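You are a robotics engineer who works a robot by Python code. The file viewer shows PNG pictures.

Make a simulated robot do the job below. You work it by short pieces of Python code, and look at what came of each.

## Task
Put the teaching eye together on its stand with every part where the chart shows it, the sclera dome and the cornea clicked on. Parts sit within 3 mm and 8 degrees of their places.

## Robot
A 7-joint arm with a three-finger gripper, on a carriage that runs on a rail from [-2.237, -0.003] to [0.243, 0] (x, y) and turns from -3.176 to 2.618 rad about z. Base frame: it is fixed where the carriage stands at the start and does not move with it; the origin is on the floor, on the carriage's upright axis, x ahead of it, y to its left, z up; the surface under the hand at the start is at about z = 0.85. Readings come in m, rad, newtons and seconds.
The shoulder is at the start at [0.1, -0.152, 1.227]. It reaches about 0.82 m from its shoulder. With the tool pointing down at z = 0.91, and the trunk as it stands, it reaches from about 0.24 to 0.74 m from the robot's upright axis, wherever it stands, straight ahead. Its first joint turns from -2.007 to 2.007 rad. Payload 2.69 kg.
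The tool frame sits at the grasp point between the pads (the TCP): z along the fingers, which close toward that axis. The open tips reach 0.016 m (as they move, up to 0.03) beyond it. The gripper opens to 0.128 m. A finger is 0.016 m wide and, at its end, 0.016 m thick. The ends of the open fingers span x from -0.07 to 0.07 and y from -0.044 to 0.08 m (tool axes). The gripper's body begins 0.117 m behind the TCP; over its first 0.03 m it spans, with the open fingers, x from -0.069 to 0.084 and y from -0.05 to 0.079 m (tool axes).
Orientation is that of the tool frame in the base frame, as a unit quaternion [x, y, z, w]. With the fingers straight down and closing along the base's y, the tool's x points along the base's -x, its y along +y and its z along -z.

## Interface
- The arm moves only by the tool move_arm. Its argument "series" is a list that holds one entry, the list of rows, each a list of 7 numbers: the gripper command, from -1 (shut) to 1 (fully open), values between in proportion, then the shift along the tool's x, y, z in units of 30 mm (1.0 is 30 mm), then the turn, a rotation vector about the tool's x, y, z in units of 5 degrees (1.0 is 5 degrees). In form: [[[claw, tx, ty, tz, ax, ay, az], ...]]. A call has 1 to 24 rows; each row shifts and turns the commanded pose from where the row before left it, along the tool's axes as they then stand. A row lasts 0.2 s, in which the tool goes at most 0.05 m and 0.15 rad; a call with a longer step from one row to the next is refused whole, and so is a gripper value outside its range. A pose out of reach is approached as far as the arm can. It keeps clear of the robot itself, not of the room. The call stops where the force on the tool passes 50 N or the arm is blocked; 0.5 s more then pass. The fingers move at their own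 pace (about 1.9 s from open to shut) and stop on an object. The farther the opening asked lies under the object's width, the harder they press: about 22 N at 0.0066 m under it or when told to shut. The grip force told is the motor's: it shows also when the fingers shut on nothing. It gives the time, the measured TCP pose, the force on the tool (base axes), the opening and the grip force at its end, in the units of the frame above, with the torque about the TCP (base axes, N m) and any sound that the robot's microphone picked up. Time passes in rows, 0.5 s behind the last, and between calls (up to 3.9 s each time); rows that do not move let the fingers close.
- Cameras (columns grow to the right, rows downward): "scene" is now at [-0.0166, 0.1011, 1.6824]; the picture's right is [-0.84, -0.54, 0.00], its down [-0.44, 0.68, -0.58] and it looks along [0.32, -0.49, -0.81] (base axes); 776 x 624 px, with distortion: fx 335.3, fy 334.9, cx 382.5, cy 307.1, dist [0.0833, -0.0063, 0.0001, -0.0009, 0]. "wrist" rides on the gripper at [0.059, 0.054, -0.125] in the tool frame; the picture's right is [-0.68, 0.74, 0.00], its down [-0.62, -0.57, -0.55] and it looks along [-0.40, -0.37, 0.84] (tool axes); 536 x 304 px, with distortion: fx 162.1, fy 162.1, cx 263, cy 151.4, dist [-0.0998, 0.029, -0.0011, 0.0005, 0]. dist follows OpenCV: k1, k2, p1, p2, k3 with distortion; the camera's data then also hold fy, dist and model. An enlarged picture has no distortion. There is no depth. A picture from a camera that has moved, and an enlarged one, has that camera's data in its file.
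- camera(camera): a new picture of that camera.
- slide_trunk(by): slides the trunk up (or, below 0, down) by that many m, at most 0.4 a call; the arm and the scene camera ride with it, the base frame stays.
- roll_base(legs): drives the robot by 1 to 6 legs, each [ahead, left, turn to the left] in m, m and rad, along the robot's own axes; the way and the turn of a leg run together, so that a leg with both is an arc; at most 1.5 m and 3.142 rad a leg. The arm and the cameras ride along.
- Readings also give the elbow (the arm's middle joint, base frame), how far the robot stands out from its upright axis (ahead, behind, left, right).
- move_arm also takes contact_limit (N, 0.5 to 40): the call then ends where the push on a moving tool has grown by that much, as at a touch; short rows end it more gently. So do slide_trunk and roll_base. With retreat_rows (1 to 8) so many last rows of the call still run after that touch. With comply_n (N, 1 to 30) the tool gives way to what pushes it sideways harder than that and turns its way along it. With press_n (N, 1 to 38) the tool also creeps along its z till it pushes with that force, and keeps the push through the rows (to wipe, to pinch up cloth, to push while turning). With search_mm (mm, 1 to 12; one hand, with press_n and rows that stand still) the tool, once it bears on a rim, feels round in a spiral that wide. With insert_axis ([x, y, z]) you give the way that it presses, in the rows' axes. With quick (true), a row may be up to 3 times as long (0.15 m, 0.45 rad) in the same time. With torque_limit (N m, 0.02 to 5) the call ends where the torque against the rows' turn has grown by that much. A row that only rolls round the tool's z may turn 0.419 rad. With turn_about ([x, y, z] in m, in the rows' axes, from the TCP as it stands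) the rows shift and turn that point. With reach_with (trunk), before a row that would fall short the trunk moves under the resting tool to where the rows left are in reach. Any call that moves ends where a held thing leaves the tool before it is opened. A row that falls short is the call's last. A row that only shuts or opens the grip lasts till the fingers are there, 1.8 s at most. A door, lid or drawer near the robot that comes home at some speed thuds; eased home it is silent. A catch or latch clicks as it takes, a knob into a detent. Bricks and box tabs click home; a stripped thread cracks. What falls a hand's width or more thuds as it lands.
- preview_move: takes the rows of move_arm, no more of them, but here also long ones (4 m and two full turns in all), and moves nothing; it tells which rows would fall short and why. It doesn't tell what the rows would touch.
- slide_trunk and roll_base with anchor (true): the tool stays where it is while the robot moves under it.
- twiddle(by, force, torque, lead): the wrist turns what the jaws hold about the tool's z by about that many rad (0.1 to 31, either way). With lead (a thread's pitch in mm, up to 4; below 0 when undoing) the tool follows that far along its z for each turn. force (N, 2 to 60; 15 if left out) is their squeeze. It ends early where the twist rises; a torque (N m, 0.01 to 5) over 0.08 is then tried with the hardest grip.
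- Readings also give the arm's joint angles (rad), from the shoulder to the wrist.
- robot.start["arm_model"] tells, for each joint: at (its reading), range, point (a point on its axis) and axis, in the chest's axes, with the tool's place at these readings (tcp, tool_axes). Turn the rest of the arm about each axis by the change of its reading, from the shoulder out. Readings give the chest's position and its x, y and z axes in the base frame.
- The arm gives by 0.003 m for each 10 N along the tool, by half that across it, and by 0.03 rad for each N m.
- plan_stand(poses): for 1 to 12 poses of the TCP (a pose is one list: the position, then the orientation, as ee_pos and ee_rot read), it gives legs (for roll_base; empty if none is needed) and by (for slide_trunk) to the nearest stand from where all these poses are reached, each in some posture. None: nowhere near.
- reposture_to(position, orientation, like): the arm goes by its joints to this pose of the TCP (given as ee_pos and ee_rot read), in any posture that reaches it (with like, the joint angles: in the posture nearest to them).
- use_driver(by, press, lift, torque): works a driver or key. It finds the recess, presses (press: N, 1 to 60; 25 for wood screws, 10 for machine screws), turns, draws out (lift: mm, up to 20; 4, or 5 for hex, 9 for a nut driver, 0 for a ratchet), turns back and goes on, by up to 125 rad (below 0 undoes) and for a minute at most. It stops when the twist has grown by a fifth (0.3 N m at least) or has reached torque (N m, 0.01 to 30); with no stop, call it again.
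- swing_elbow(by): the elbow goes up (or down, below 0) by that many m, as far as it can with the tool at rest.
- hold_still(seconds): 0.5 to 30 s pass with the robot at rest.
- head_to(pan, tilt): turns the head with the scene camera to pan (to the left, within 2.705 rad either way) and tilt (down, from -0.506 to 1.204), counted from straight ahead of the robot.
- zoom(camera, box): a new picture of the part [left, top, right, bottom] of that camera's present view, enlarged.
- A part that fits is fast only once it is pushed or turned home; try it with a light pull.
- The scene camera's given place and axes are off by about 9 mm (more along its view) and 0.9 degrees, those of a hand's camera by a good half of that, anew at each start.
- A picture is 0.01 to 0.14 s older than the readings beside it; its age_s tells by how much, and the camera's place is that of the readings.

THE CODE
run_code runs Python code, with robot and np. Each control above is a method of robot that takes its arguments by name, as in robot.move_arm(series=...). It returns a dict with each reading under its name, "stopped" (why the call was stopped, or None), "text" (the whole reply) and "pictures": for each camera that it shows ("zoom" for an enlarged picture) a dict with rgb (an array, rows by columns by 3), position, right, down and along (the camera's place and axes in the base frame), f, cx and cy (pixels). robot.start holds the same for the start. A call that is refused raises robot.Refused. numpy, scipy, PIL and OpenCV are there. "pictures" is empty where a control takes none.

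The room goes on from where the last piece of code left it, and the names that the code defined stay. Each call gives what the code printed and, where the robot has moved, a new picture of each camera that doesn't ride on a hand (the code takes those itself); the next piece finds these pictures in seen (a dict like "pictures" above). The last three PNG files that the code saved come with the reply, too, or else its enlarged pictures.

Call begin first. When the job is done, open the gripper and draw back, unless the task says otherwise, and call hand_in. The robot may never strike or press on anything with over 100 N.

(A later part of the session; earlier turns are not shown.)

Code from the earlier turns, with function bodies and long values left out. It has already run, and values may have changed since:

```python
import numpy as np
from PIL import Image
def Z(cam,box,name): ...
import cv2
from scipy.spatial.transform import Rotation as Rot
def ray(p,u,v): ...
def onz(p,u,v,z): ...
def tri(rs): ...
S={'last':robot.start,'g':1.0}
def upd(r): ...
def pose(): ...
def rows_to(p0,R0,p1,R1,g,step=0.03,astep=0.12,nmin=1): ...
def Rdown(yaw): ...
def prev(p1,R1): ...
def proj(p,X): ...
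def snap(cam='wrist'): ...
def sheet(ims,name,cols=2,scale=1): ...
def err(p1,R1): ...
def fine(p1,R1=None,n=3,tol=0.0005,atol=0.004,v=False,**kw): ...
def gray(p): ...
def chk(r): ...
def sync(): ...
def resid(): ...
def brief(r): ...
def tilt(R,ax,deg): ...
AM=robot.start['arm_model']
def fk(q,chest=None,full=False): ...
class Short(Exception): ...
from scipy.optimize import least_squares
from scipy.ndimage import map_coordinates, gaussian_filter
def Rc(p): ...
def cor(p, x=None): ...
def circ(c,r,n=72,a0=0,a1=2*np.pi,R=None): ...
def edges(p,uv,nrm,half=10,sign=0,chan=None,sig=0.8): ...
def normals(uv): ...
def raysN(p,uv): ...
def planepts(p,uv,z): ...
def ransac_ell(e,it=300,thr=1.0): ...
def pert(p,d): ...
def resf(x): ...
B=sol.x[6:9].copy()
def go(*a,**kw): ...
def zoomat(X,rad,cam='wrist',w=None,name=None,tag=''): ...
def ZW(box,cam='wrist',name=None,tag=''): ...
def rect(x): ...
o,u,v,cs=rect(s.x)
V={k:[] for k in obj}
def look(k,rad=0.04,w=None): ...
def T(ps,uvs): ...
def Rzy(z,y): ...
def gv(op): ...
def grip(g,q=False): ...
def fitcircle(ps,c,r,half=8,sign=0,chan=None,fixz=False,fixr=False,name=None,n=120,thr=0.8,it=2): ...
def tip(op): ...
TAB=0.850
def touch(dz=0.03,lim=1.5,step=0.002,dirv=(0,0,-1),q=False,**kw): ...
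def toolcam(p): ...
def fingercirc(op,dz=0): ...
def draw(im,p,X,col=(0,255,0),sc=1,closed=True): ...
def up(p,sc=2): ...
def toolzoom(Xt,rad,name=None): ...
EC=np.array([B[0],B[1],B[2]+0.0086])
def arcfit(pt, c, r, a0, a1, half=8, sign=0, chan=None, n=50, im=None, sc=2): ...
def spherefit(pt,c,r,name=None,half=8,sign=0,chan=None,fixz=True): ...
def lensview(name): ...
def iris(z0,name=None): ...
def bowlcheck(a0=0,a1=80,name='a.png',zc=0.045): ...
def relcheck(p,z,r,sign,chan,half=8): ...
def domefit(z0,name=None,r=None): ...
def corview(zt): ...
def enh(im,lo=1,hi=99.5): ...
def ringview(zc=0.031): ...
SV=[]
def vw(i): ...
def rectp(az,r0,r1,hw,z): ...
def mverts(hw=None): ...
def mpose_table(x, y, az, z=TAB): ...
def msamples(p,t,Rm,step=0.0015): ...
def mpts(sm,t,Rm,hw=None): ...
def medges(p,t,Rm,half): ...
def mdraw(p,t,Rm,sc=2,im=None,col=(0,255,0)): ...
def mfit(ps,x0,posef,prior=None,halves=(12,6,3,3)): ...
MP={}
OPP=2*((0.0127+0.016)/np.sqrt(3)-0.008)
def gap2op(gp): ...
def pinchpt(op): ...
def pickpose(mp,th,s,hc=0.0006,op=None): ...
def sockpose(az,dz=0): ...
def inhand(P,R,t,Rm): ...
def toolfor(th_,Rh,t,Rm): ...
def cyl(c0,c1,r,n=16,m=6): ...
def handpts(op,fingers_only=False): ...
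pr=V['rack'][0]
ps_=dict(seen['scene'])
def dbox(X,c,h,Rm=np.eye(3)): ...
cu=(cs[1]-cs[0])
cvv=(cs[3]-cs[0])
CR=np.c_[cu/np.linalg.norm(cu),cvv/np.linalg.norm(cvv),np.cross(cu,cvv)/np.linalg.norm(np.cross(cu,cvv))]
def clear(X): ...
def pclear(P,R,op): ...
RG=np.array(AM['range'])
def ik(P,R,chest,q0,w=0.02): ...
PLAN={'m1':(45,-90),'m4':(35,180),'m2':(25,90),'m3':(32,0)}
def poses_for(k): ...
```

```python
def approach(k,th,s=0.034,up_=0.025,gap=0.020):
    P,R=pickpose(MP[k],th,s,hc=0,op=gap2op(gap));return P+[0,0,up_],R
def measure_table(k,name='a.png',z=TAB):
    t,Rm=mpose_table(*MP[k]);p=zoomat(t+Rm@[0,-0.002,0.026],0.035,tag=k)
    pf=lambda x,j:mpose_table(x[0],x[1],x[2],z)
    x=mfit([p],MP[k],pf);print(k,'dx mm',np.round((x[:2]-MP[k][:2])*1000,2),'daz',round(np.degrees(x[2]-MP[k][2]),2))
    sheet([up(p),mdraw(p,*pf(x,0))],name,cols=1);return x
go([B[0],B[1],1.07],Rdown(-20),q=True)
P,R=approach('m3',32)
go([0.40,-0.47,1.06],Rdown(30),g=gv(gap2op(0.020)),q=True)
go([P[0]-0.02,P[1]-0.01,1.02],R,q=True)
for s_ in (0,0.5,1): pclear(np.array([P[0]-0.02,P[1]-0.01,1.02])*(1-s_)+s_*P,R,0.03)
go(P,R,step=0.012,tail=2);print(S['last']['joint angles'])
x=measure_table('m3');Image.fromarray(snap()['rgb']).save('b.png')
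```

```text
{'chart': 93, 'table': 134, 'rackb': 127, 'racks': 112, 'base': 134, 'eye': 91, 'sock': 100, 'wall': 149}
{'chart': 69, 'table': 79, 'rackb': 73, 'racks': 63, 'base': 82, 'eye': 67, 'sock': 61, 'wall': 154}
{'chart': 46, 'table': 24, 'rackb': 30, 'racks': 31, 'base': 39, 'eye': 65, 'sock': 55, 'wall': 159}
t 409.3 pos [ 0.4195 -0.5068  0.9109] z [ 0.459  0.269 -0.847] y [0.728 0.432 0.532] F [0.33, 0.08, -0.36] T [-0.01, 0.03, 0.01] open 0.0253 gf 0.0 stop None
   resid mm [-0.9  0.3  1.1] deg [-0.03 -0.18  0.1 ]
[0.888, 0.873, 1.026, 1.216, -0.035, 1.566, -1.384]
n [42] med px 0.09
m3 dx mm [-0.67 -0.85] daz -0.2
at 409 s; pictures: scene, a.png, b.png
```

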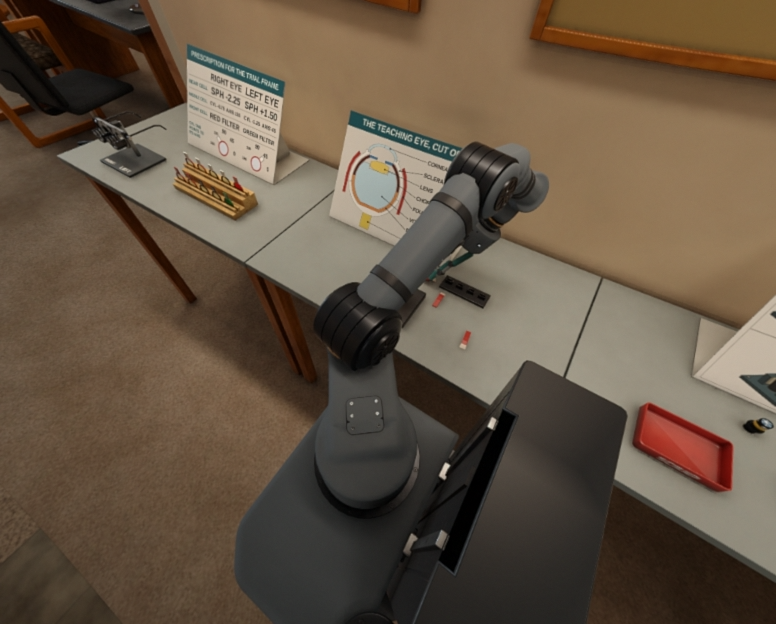

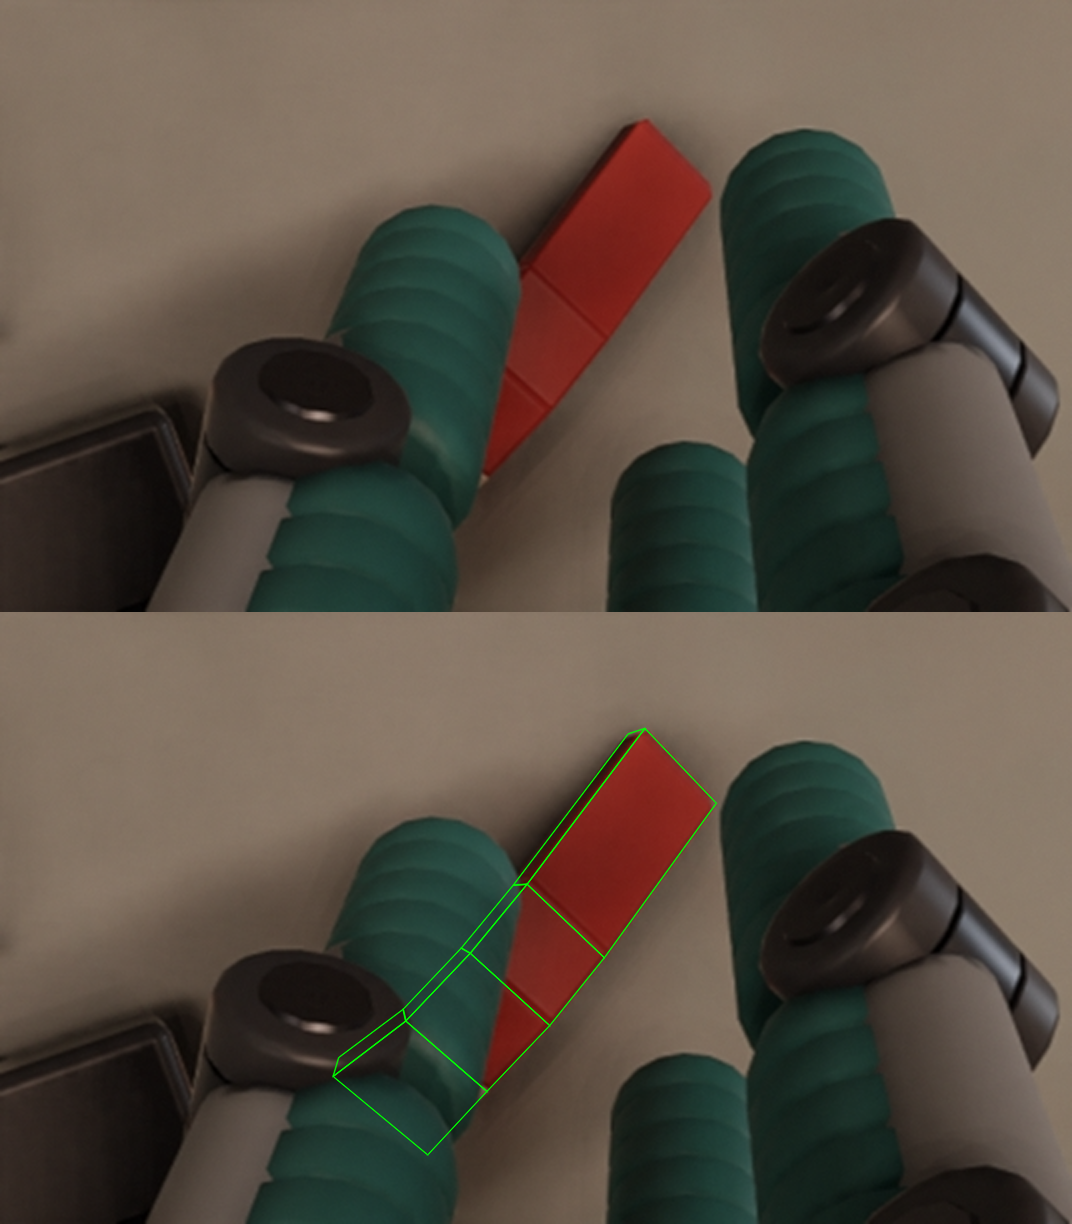

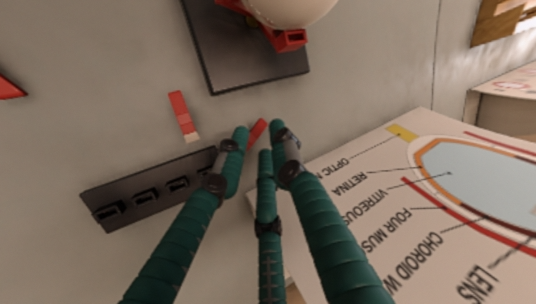

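```python
def descend_pick(k,th,x,s=0.034,gap=0.018):
    e,_=resid()
    mp=np.r_[MP[k][:2]+0.6*(x[:2]-e[:2]-MP[k][:2]),x[2]]
    P,R=pickpose(mp,th,s+0.0008,hc=0,op=gap2op(gap))
    go(P+[0,0,0.014],R,g=gv(gap2op(gap)),step=0.005,q=True,tail=1)
    r=touch(0.017,1.5,0.0015);print('expected z',P[2]);return r
r=descend_pick('m3',32,x)
x2=measure_table('m3')
def relpinch(x,op):
    P,R=pose();t,Rm=mpose_table(*x);c=P+R.apply(pinchpt(op));e=np.array([np.cos(x[2]),np.sin(x[2]),0]);d=c-np.r_[x[:2],TAB]
    print('pinch s,lat,h mm',np.round(np.array([d@e,d@np.cross([0,0,1],e),d[2]])*1000,1))
relpinch(x2,S['last']['opening'])
```

```text
t 413.2 pos [ 0.4183 -0.508   0.8842] z [ 0.46   0.266 -0.847] y [0.734 0.424 0.531] F [0.0, 0.1, 0.3] T [-0.01, 0.02, 0.0] open 0.0233 gf 0.1 stop stopped in row 12: the force on the tool changed by as much as was asked; the commanded pose now lies on the row's line, as far along as the tool got
   | stopped in row 12: the force on the tool changed by as much as was asked; the commanded pose now lies on the row's line, as far along as the tool got
   resid mm [-1.4  0.2  2.8] deg [ 0.02 -0.04 -0.2 ]
   (synced)
expected z 0.8843698300019645
n [49] med px 0.24
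m3 dx mm [ 0.47 -0.01] daz -0.24
pinch s,lat,h mm [36.2 -0.3  4.1]
at 413 s; pictures: scene, a.png
```

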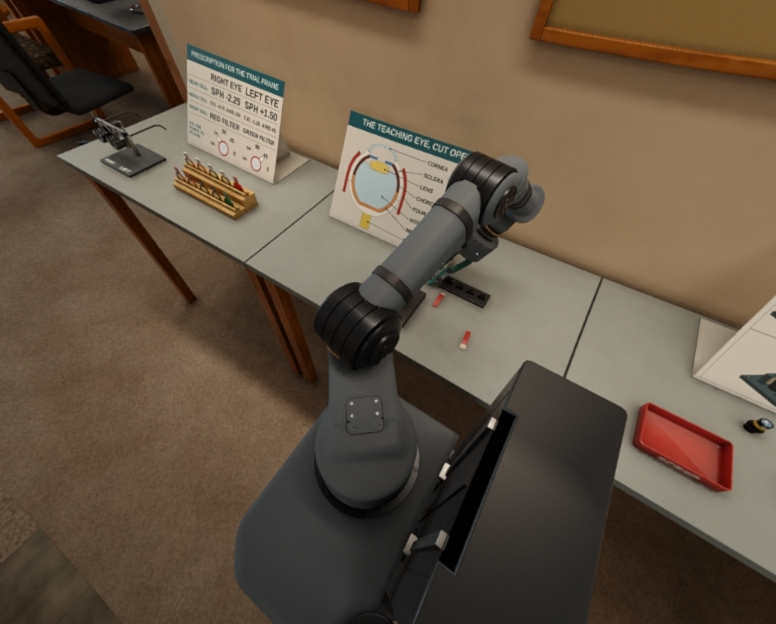

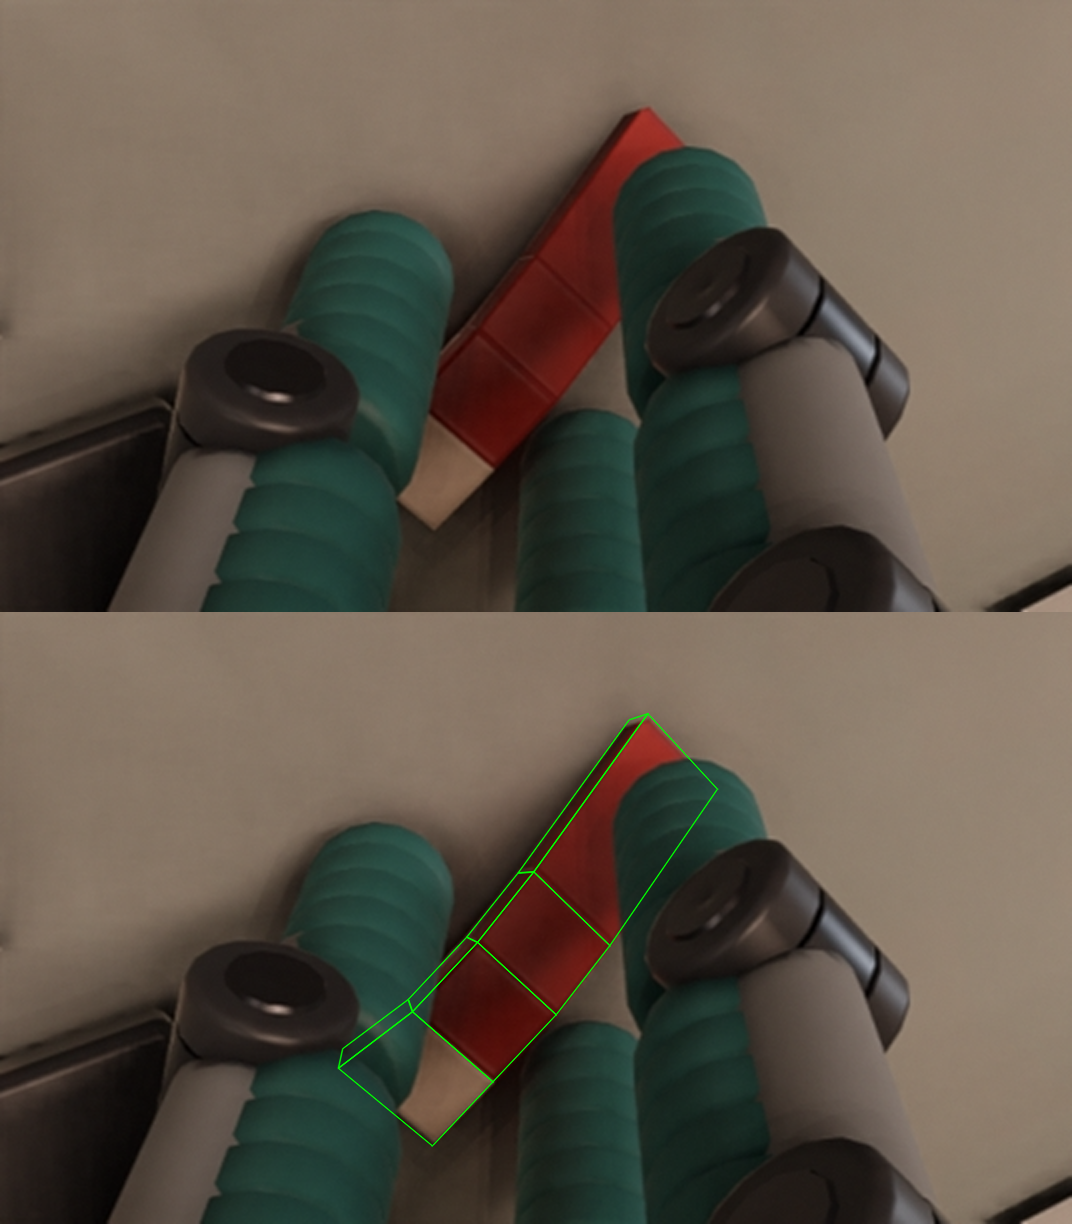

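```python
def handfit(t0,R0,name='a.png',extra=None,loose=1.0):
    p,pt=toolzoom(t0+R0@[0,-0.002,0.026],0.03)
    c=pinchpt(OPP)
    def pf(x,j):
        Rm=Rot.from_rotvec(x[3:6]).as_matrix();return c+Rm@(t0-c)+x[:3],Rm@R0
    x=mfit([pt],np.zeros(6),pf,lambda x:np.r_[(x[0]+t0[0]*0)/0.0005,x[1]/0.003,x[2]/0.001,x[3]/0.1,x[4]/0.02,x[5]/0.03]/loose,halves=(10,6,3,3))
    t,Rm=pf(x,0);print('shift mm',np.round(x[:3]*1000,2),'rot deg',np.round(np.degrees(x[3:]),2),'base in tool',np.round(t*1000,1))
    if name: sheet([up(p),mdraw(pt,t,Rm)],name,cols=1)
    return t,Rm
P,R=pose();H0=inhand(P,R,*mpose_table(*x2))
r=grip(gv(0.0130)); r=upd(robot.hold_still(seconds=0.5));brief(r)
H1=handfit(*H0,name='b.png')
go(S['cp']+[0,0,0.012],step=0.003,tail=2)
H2=handfit(*H1)
```

```text
t 414.4 pos [ 0.4189 -0.5102  0.8841] z [ 0.46   0.266 -0.847] y [0.734 0.424 0.531] F [0.04, -0.14, 0.32] T [0.0, -0.03, 0.0] open 0.0168 gf 9.0 stop None
t 414.9 pos [ 0.4189 -0.5102  0.8841] z [ 0.46   0.266 -0.847] y [0.734 0.424 0.531] F [-0.14, -0.02, 0.36] T [-0.01, 0.03, -0.03] open 0.0168 gf 8.3 stop None
n [38] med px 0.23
shift mm [ 0.63 -1.51 -0.12] rot deg [ 0.59 -0.66 -0.32] base in tool [ 0.4 18.4 50.8]
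t 416.4 pos [ 0.4191 -0.5085  0.8958] z [ 0.46   0.266 -0.847] y [0.734 0.424 0.531] F [-0.14, -0.07, 0.26] T [-0.01, -0.01, 0.0] open 0.0168 gf 8.8 stop None
   resid mm [-0.6 -0.3 -0.4] deg [ 0.02 -0.04 -0.2 ]
n [40] med px 0.39
shift mm [ 0.26  0.17 -0.38] rot deg [ 0.44 -0.77 -0.25] base in tool [ 0.5 18.4 50.6]
at 416 s; pictures: scene, b.png, a.png
```

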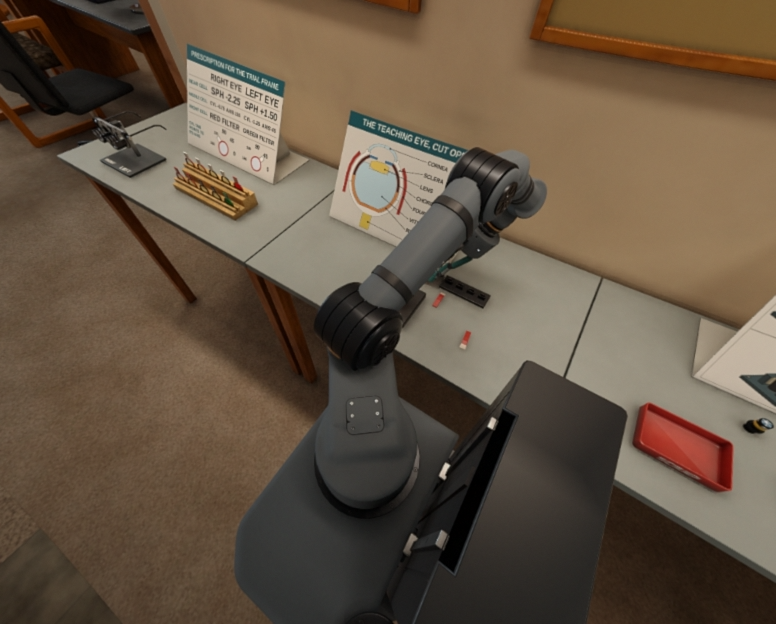

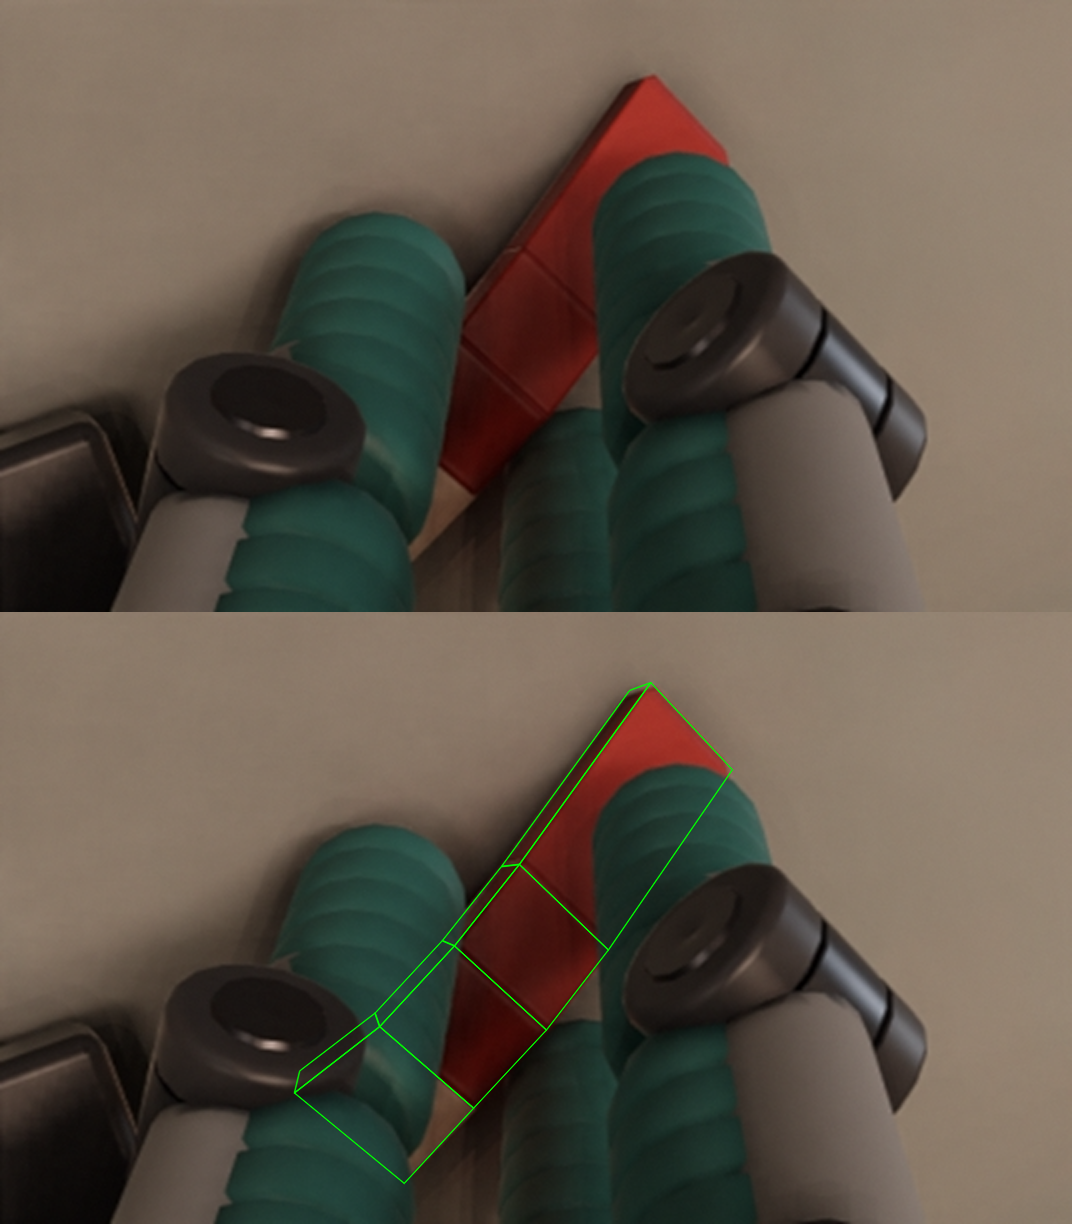

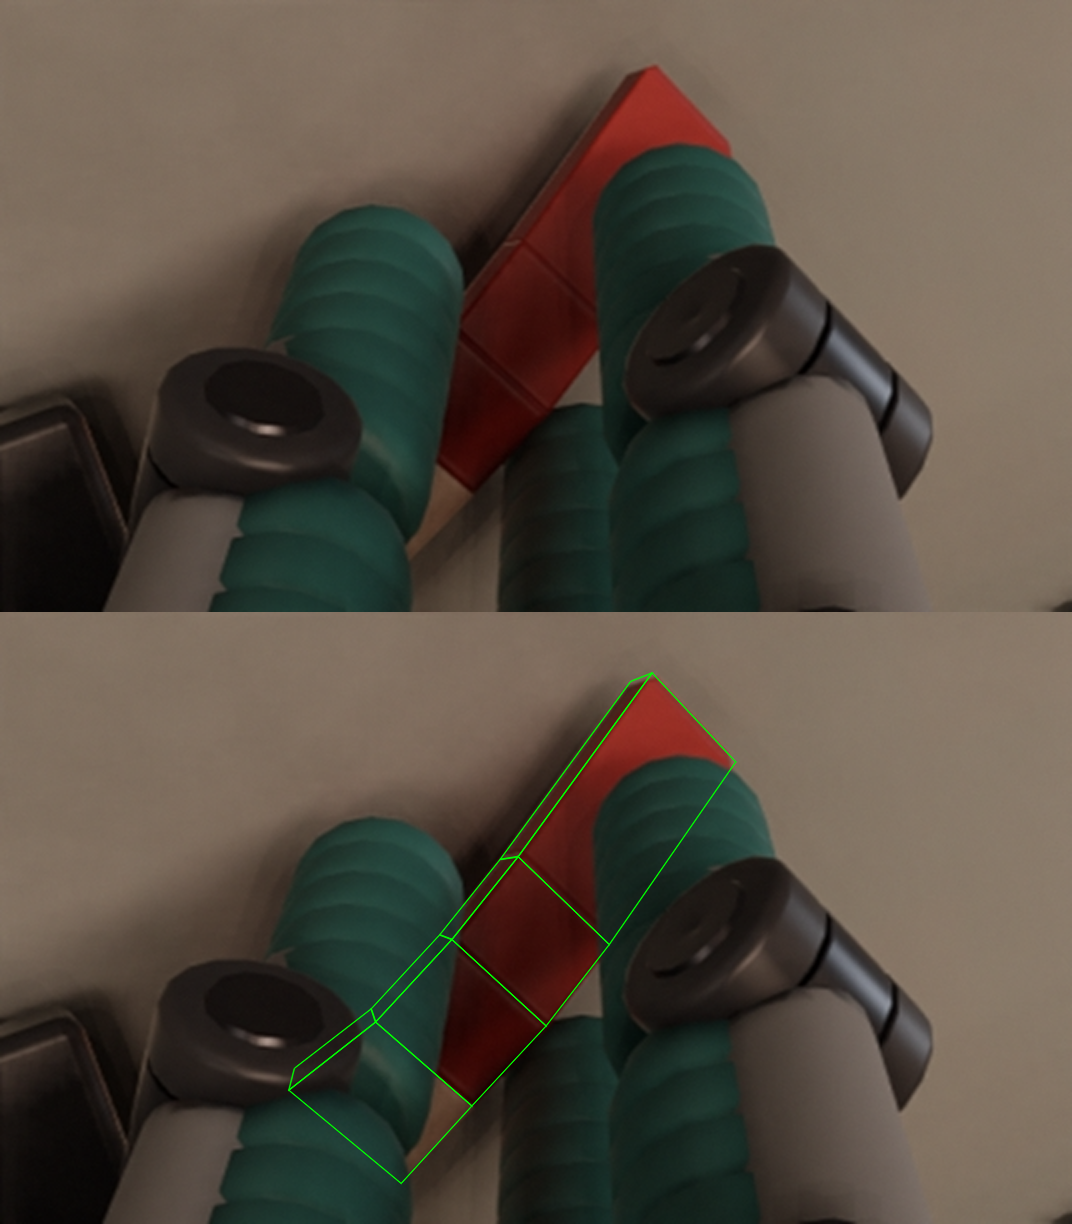

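```python
H=(np.array([0.0004,0.0184,0.0507]),H0[1])
def sockat(az,dz,out=0.0):
    t,Rm=sockpose(az,dz);return toolfor(*H,t+out*Rm[:,1],Rm)
def pathclear(P1,R1,op=0.02,n=8):
    P0,R0=S['cp'],S['cR'];rv=(R0.inv()*R1).as_rotvec();m={}
    for s in np.linspace(0,1,n):
        R=R0*Rot.from_rotvec(rv*s);X=R.apply(np.vstack([handpts(op),mverts()@H[1].T+H[0]]))+P0+(np.array(P1)-P0)*s
        for k,v in clear(X).items(): m[k]=min(m.get(k,9),v)
    print({k:round(float(v)*1000) for k,v in m.items()});return min(m.values())
go(np.r_[S['cp'][:2],1.05],step=0.012,q=True)
P,R=sockat(0,0.07,0.03);print(P);assert pathclear([0.50,-0.44,1.07],Rdown(15))>0.02
go([0.50,-0.44,1.07],Rdown(15),step=0.015,astep=0.08,q=True)
assert pathclear(P,R)>0.02
go(P,R,step=0.015,astep=0.08,tail=2);print(S['last']['joint angles'])
H3=handfit(*H)
```

```text
[ 0.5596 -0.3831  1.0394]
{'chart': 119, 'table': 164, 'rackb': 158, 'racks': 145, 'base': 153, 'eye': 60, 'sock': 85, 'wall': 159}
{'chart': 183, 'table': 141, 'rackb': 213, 'racks': 207, 'base': 129, 'eye': 43, 'sock': 61, 'wall': 302}
t 424.8 pos [ 0.56   -0.3824  1.0376] z [-0.723 -0.003 -0.691] y [ 0.691 -0.001 -0.723] F [0.53, -0.12, 0.13] T [0.01, 0.04, 0.02] open 0.0168 gf 8.4 stop None
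   resid mm [ 0.4  0.7 -1.8] deg [ 0.08 -0.03 -0.1 ]
[0.323, 0.466, 0.888, 1.129, -1.295, 2.15, 0.122]
n [40] med px 0.18
shift mm [ 0.11  0.01 -0.08] rot deg [-0.01  0.07  0.23] base in tool [ 0.4 18.4 50.6]
at 425 s; pictures: scene, a.png
```

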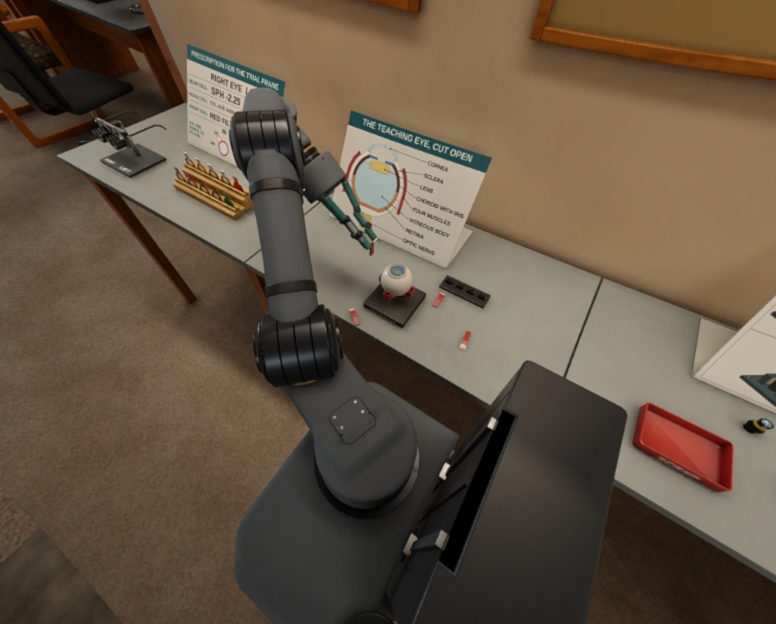

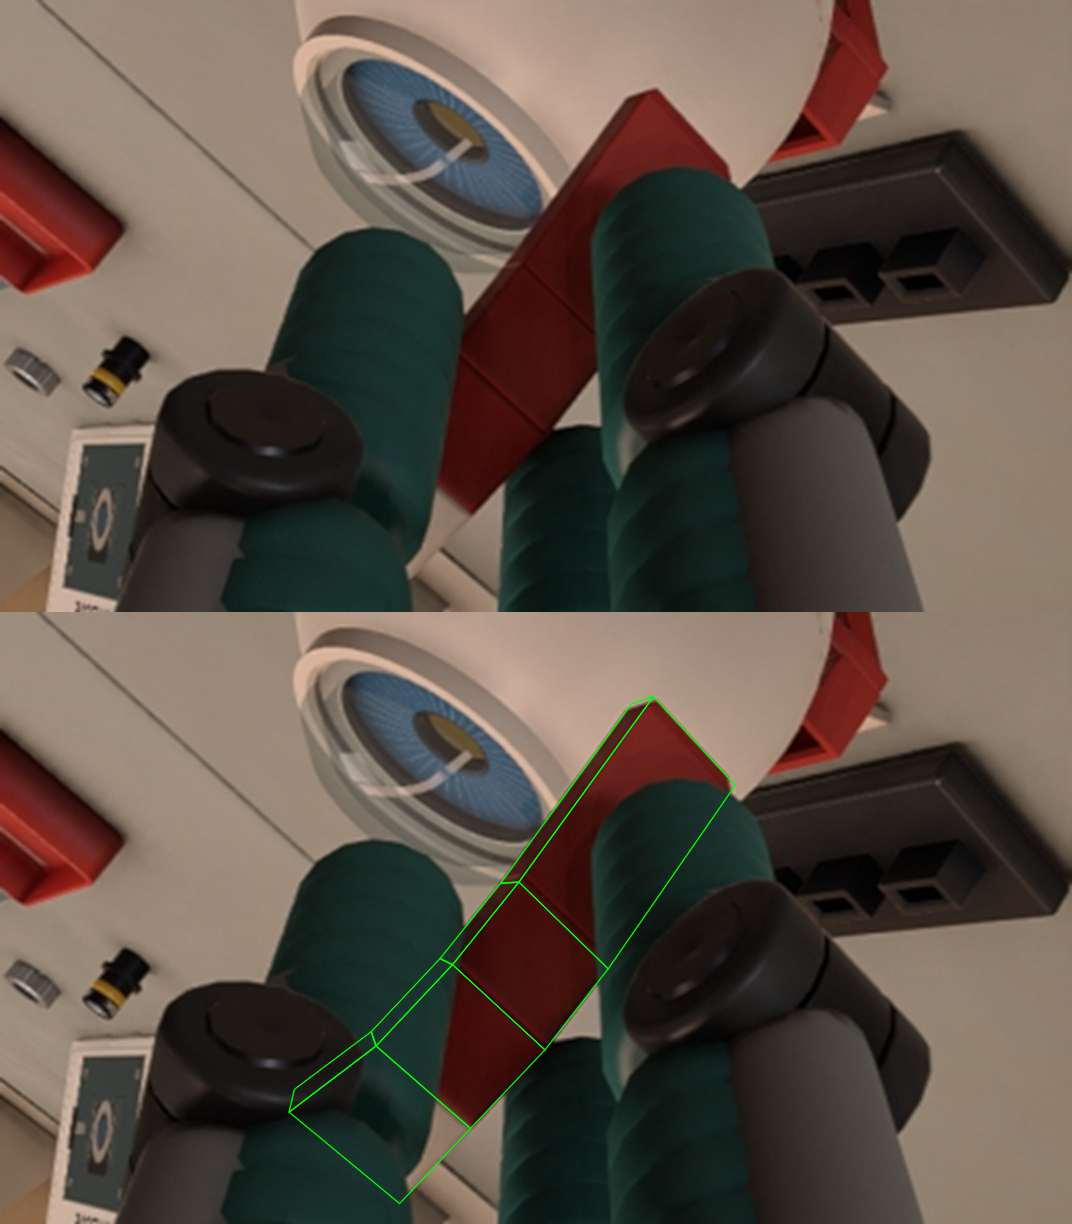

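```python
SZ=0.9338
def drawsock(im,p,az,off=np.zeros(3),sc=2):
    draw(im,p,rectp(az+0.2,0.0372,0.0468,0.0092,SZ-0.0005)+off,(255,255,0),sc);draw(im,p,rectp(az+0.2,0.0395,0.0445,0.007,SZ-0.0015)+off,(0,255,255),sc)
def silh(p,c,r,n=120):
    d=c-np.array(p['position']);L=np.linalg.norm(d);d=d/L;a=np.cross(d,[0.3,0.2,1]);a/=np.linalg.norm(a);b=np.cross(d,a)
    return circ(c-d*r*r/L,r*np.sqrt(1-r*r/L/L),n,R=np.c_[a,b,d])
def sockview(az,name='a.png'):
    t,Rm=sockpose(az,0.015);p=zoomat(t,0.03);P,R=pose();im=up(p)
    drawsock(im,p,az);draw(im,p,silh(p,EC,0.03885),(255,0,255),2)
    mdraw(toolcam(p),*H,im=im);sheet([enh(up(p)),im],name,cols=1);return p
P,R=sockat(0,0.035,0.012);go(P,R,step=0.008,q=True)
P,R=sockat(0,0.019,0.003);go(P,R,step=0.004,tail=2)
p=sockview(0);s1=zoomat(EC+[0.04,0,0.0],0.03,'scene');Image.fromarray(up(s1)[200:1000,400:1200]).save('b.png')
```

```text
t 427.7 pos [ 0.5331 -0.3822  0.9878] z [-0.724 -0.001 -0.69 ] y [ 0.69  -0.001 -0.724] F [-0.03, -0.58, -0.28] T [0.02, 0.04, 0.03] open 0.0168 gf 8.3 stop None
   resid mm [ 0.5  1.  -0.6] deg [ 0.15  0.04 -0.13]
at 428 s; pictures: scene, a.png, b.png
```

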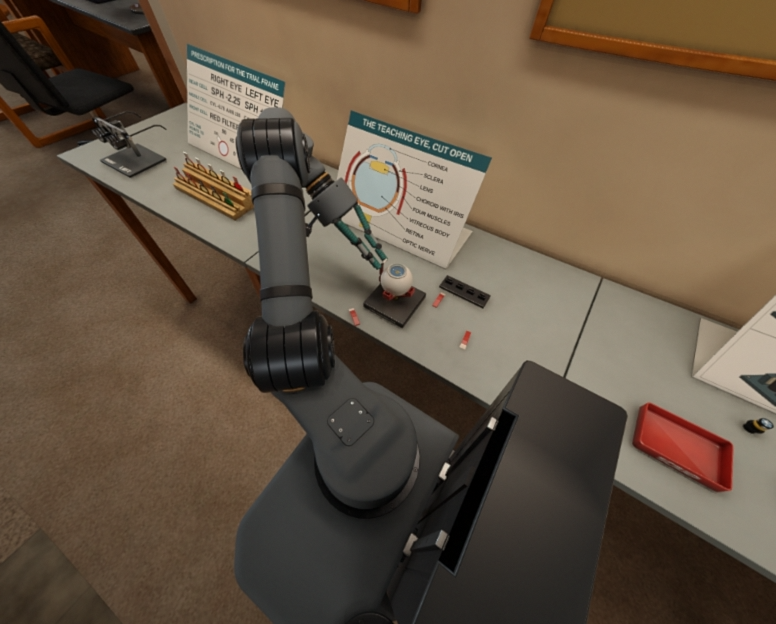

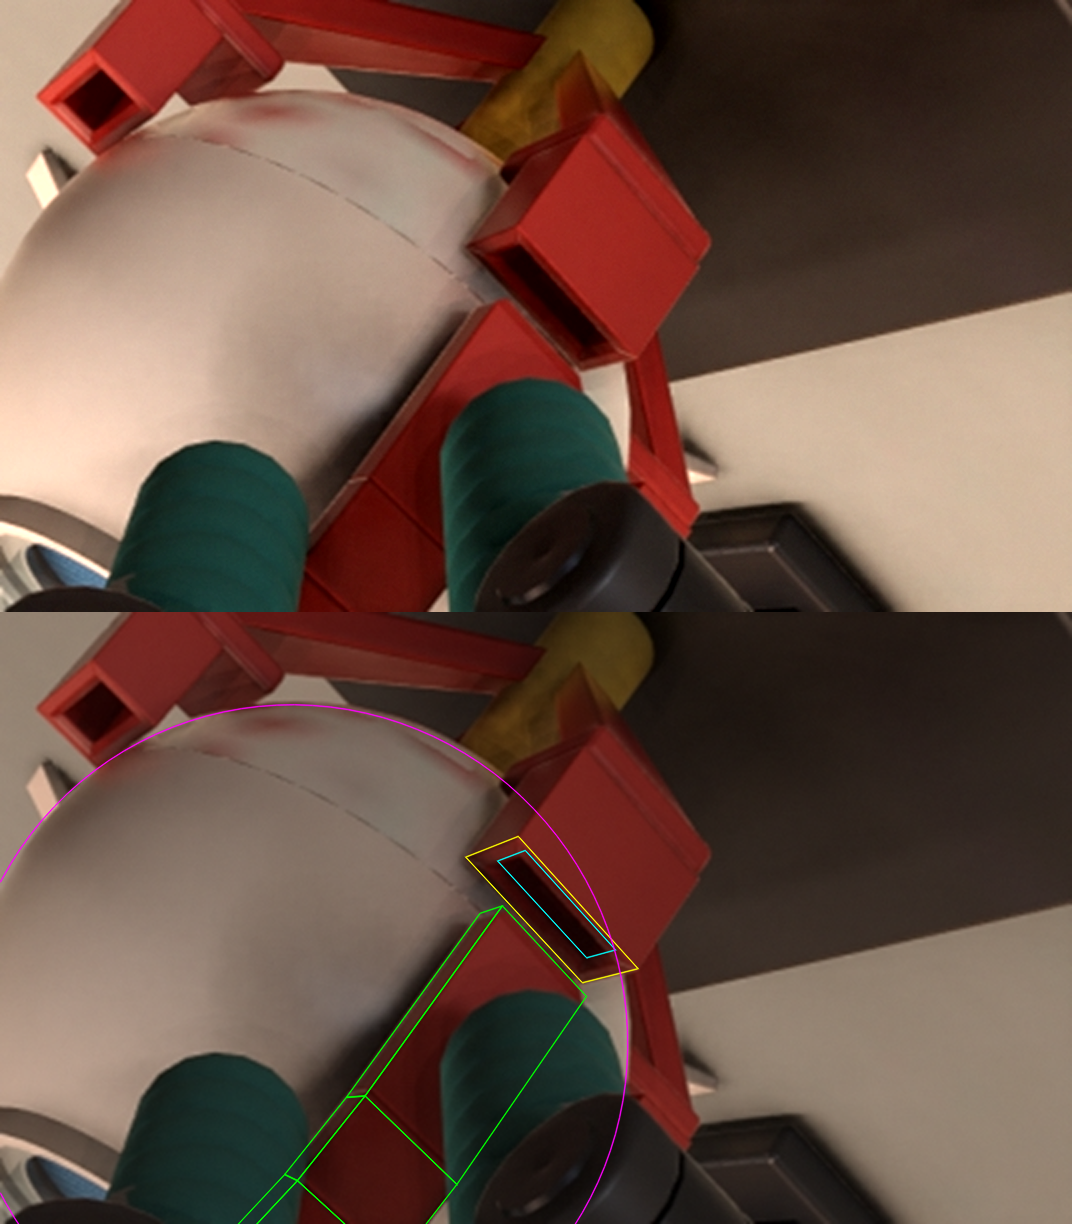

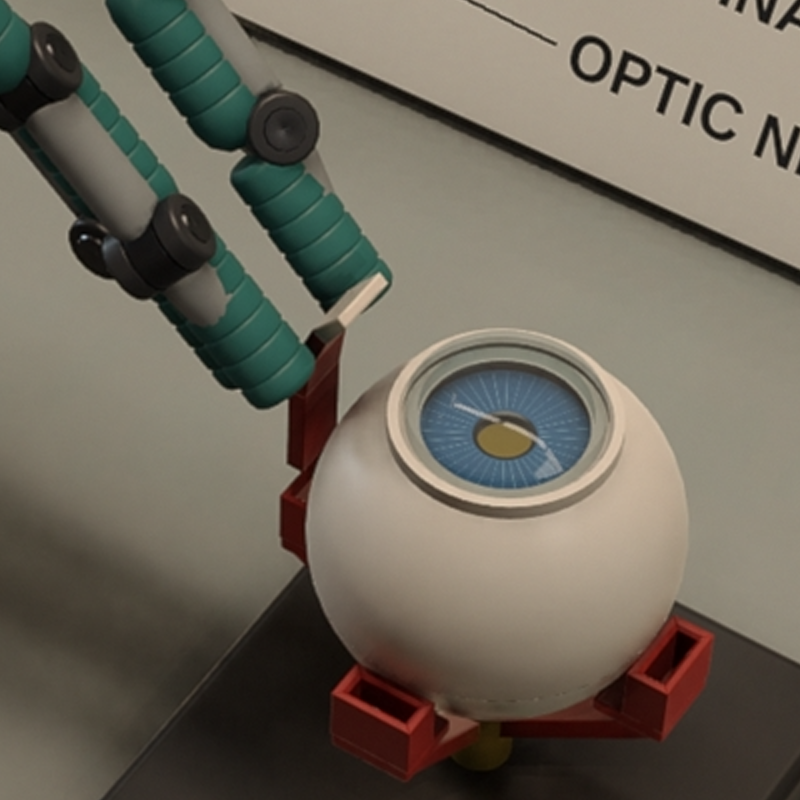

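```python
def standfit(p,az):
    # translation of the stand as seen, from sphere outline and socket box
    a=np.radians(az+0.2);u=np.array([np.cos(a),np.sin(a),0]);t=np.array([-u[1],u[0],0]);off=np.zeros(3)
    def boxedges(az_):
        top=rectp(az_+0.2,0.0372,0.0468,0.0093,SZ-0.0003);bot=top-[0,0,0.0135];V8=np.vstack([top,bot]);c=V8.mean(0)
        F=[[0,1,2,3],[4,5,6,7]]+[[k,(k+1)%4,4+(k+1)%4,4+k] for k in range(4)];E={}
        fr=[(V8[f].mean(0)-c)@(p['position']-V8[f].mean(0))>0 for f in F]
        for j,f in enumerate(F):
            for k in range(4):E.setdefault(tuple(sorted((f[k],f[(k+1)%4]))),[]).append(j)
        X=[];Dd=[]
        for (i,j),(f1,f2) in E.items():
            if fr[f1]!=fr[f2] and min(i,j)<4:
                for s in np.linspace(0.15,0.85,8):X.append(V8[i]*(1-s)+V8[j]*s);Dd.append(V8[j]-V8[i])
        return np.array(X),np.array(Dd)
    Xb,Db=[np.vstack(z_) for z_ in zip(*[boxedges(az+k) for k in(0,-90,90)])]
    im=gaussian_filter(p['rgb'].astype(float),(1,1,0))
    for half in(6,3):
        Xs=silh(p,EC+off,0.03885,160)-off;X=np.vstack([Xb,Xs]);Dd=np.vstack([Db,np.roll(Xs,-1,0)-np.roll(Xs,1,0)])
        uv=proj(p,X+off);tt=proj(p,X+off+Dd*0.01)-uv;n=np.c_[tt[:,1],-tt[:,0]];n/=np.linalg.norm(n,axis=1)[:,None]
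        e,st=edges(p,uv,n,half,0);ok=~np.isnan(e[:,0])&(st>5)
        for i in np.where(ok)[0]:
            cs_=[im[int(np.clip(e[i,1]+k*n[i,1],0,im.shape[0]-1)),int(np.clip(e[i,0]+k*n[i,0],0,im.shape[1]-1))] for k in(-3,3)]
            red=[c[0]>1.8*c[1] and c[0]>40 for c in cs_]
            if any(c[1]>c[0] for c in cs_) or (i<len(Xb) and sum(red)!=1):ok[i]=False
        s=least_squares(lambda x:np.r_[((proj(p,X[ok]+x)-e[ok])*n[ok]).sum(1),x/0.001],off,x_scale=0.001,loss='cauchy',f_scale=0.7);off=s.x
    return off,e[ok]
def sockview(az,name='a.png'):
    t,Rm=sockpose(az,0.015);p=zoomat(t,0.035);P,R=pose();im=up(p)
    off,e=standfit(p,az)
    drawsock(im,p,az,off);draw(im,p,silh(p,EC+off,0.03885),(255,0,255),2)
    for u,v in e: cv2.circle(im,(int(u*2+1),int(v*2+1)),2,(255,255,255),-1)
    pt=toolcam(p);mdraw(pt,*H,im=im);sheet([enh(up(p)),im],name,cols=1)
    M=Rc(p)@Rc(pt).T;base=np.array(p['position'])+M@(H[0]-pt['position'])
    t0,Rm=sockpose(az,0);rel=Rm.T@(base-t0-off);print('stand off',np.round(off*1000,1),'foot rel (lat,out,up) mm',np.round(rel*1000,2));return rel,Rm
P,R=sockat(0,0.016,0.0);go(P+[0,-0.0003,0],R,step=0.002,tail=2)
rel,Rm=sockview(0)
```

```text
t 428.8 pos [ 0.5283 -0.3847  0.9864] z [-0.724 -0.001 -0.69 ] y [ 0.69  -0.001 -0.724] F [-0.37, 0.59, -0.58] T [0.01, -0.02, 0.01] open 0.0168 gf 8.7 stop None
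   resid mm [-1.3 -1.2  1. ] deg [ 0.15  0.04 -0.13]
stand off [-0.9 -0.6 -0.5] foot rel (lat,out,up) mm [ 0.75  0.41 16.5 ]
at 429 s; pictures: scene, a.png
```

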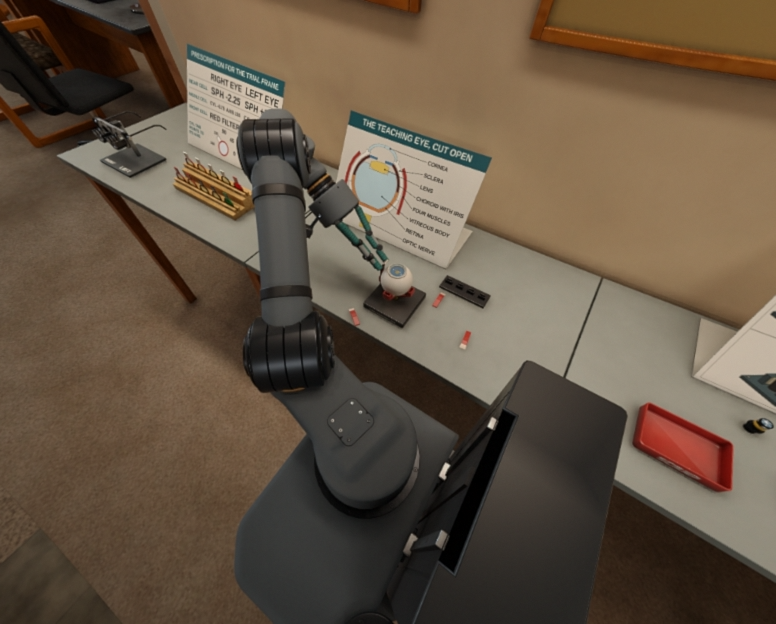

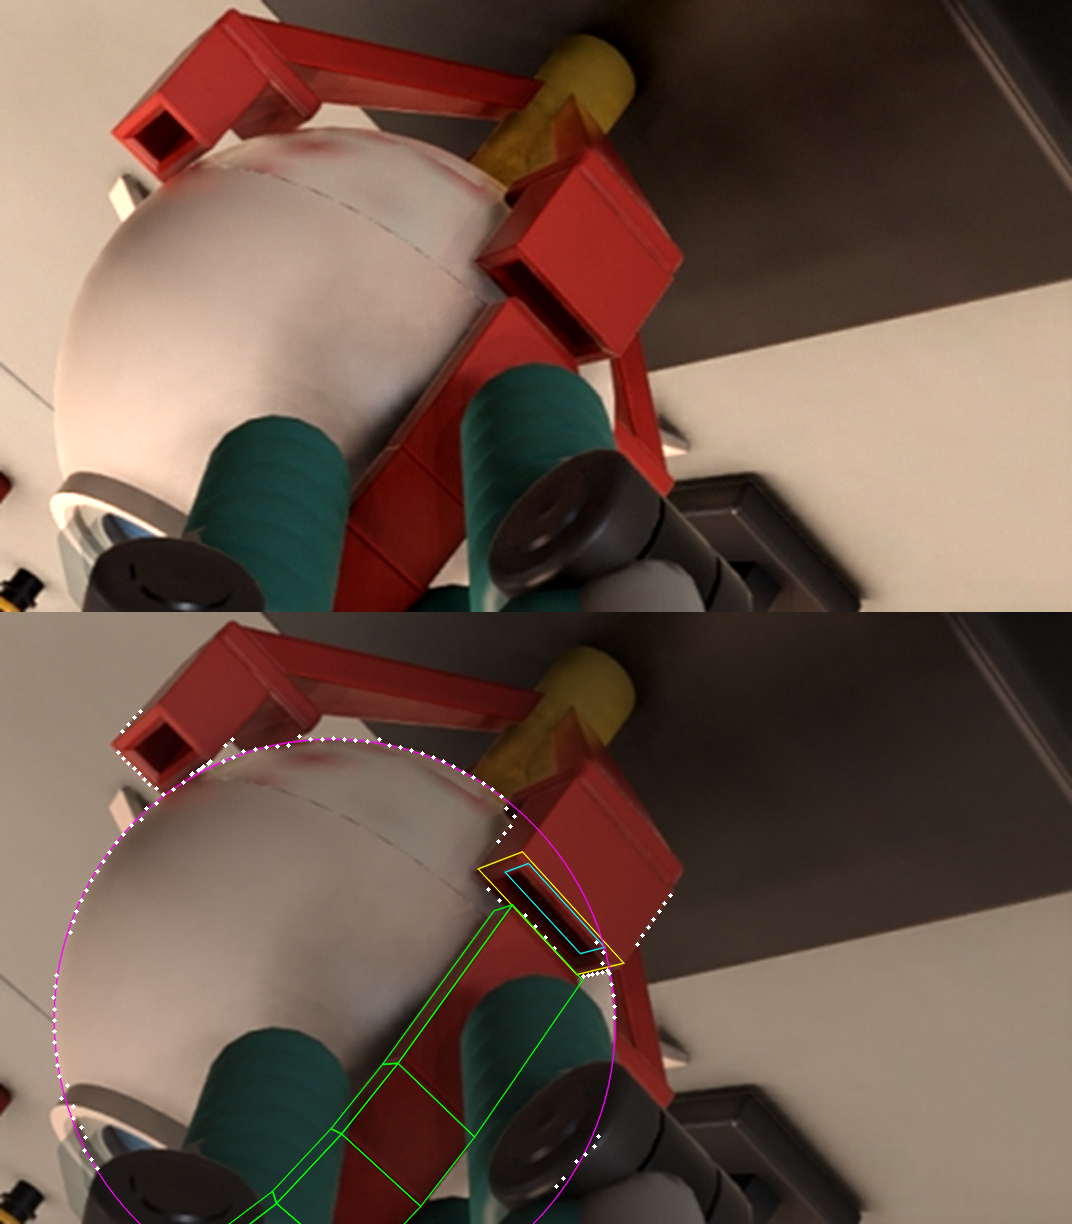

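```python
go(S['cp']-Rm@[0.0005,0.0002,0.001],q=True)
r=touch(0.011,1.5,0.001)
r=upd(robot.hold_still(seconds=0.5));brief(r)
rel,Rm=sockview(0);s1=zoomat(EC+[0.04,0,0.0],0.03,'scene');Image.fromarray(up(s1)[200:1000,400:1200]).save('b.png')
```

```text
t 432.1 pos [ 0.5301 -0.3841  0.9727] z [-0.724 -0.001 -0.69 ] y [ 0.69  -0.001 -0.724] F [-0.4, 0.0, 0.4] T [0.02, 0.05, 0.0] open 0.0168 gf 8.0 stop None
   resid mm [ 1.2 -0.8 -1.1] deg [ 0.1   0.04 -0.08]
t 432.6 pos [ 0.5304 -0.3839  0.9727] z [-0.723 -0.003 -0.691] y [ 0.691 -0.001 -0.723] F [-0.84, -0.2, -0.25] T [-0.01, 0.03, 0.04] open 0.0168 gf 9.0 stop None
stand off [-0.2 -0.4 -0.5] foot rel (lat,out,up) mm [-0.14  0.9   5.01]
at 433 s; pictures: scene, a.png, b.png
```

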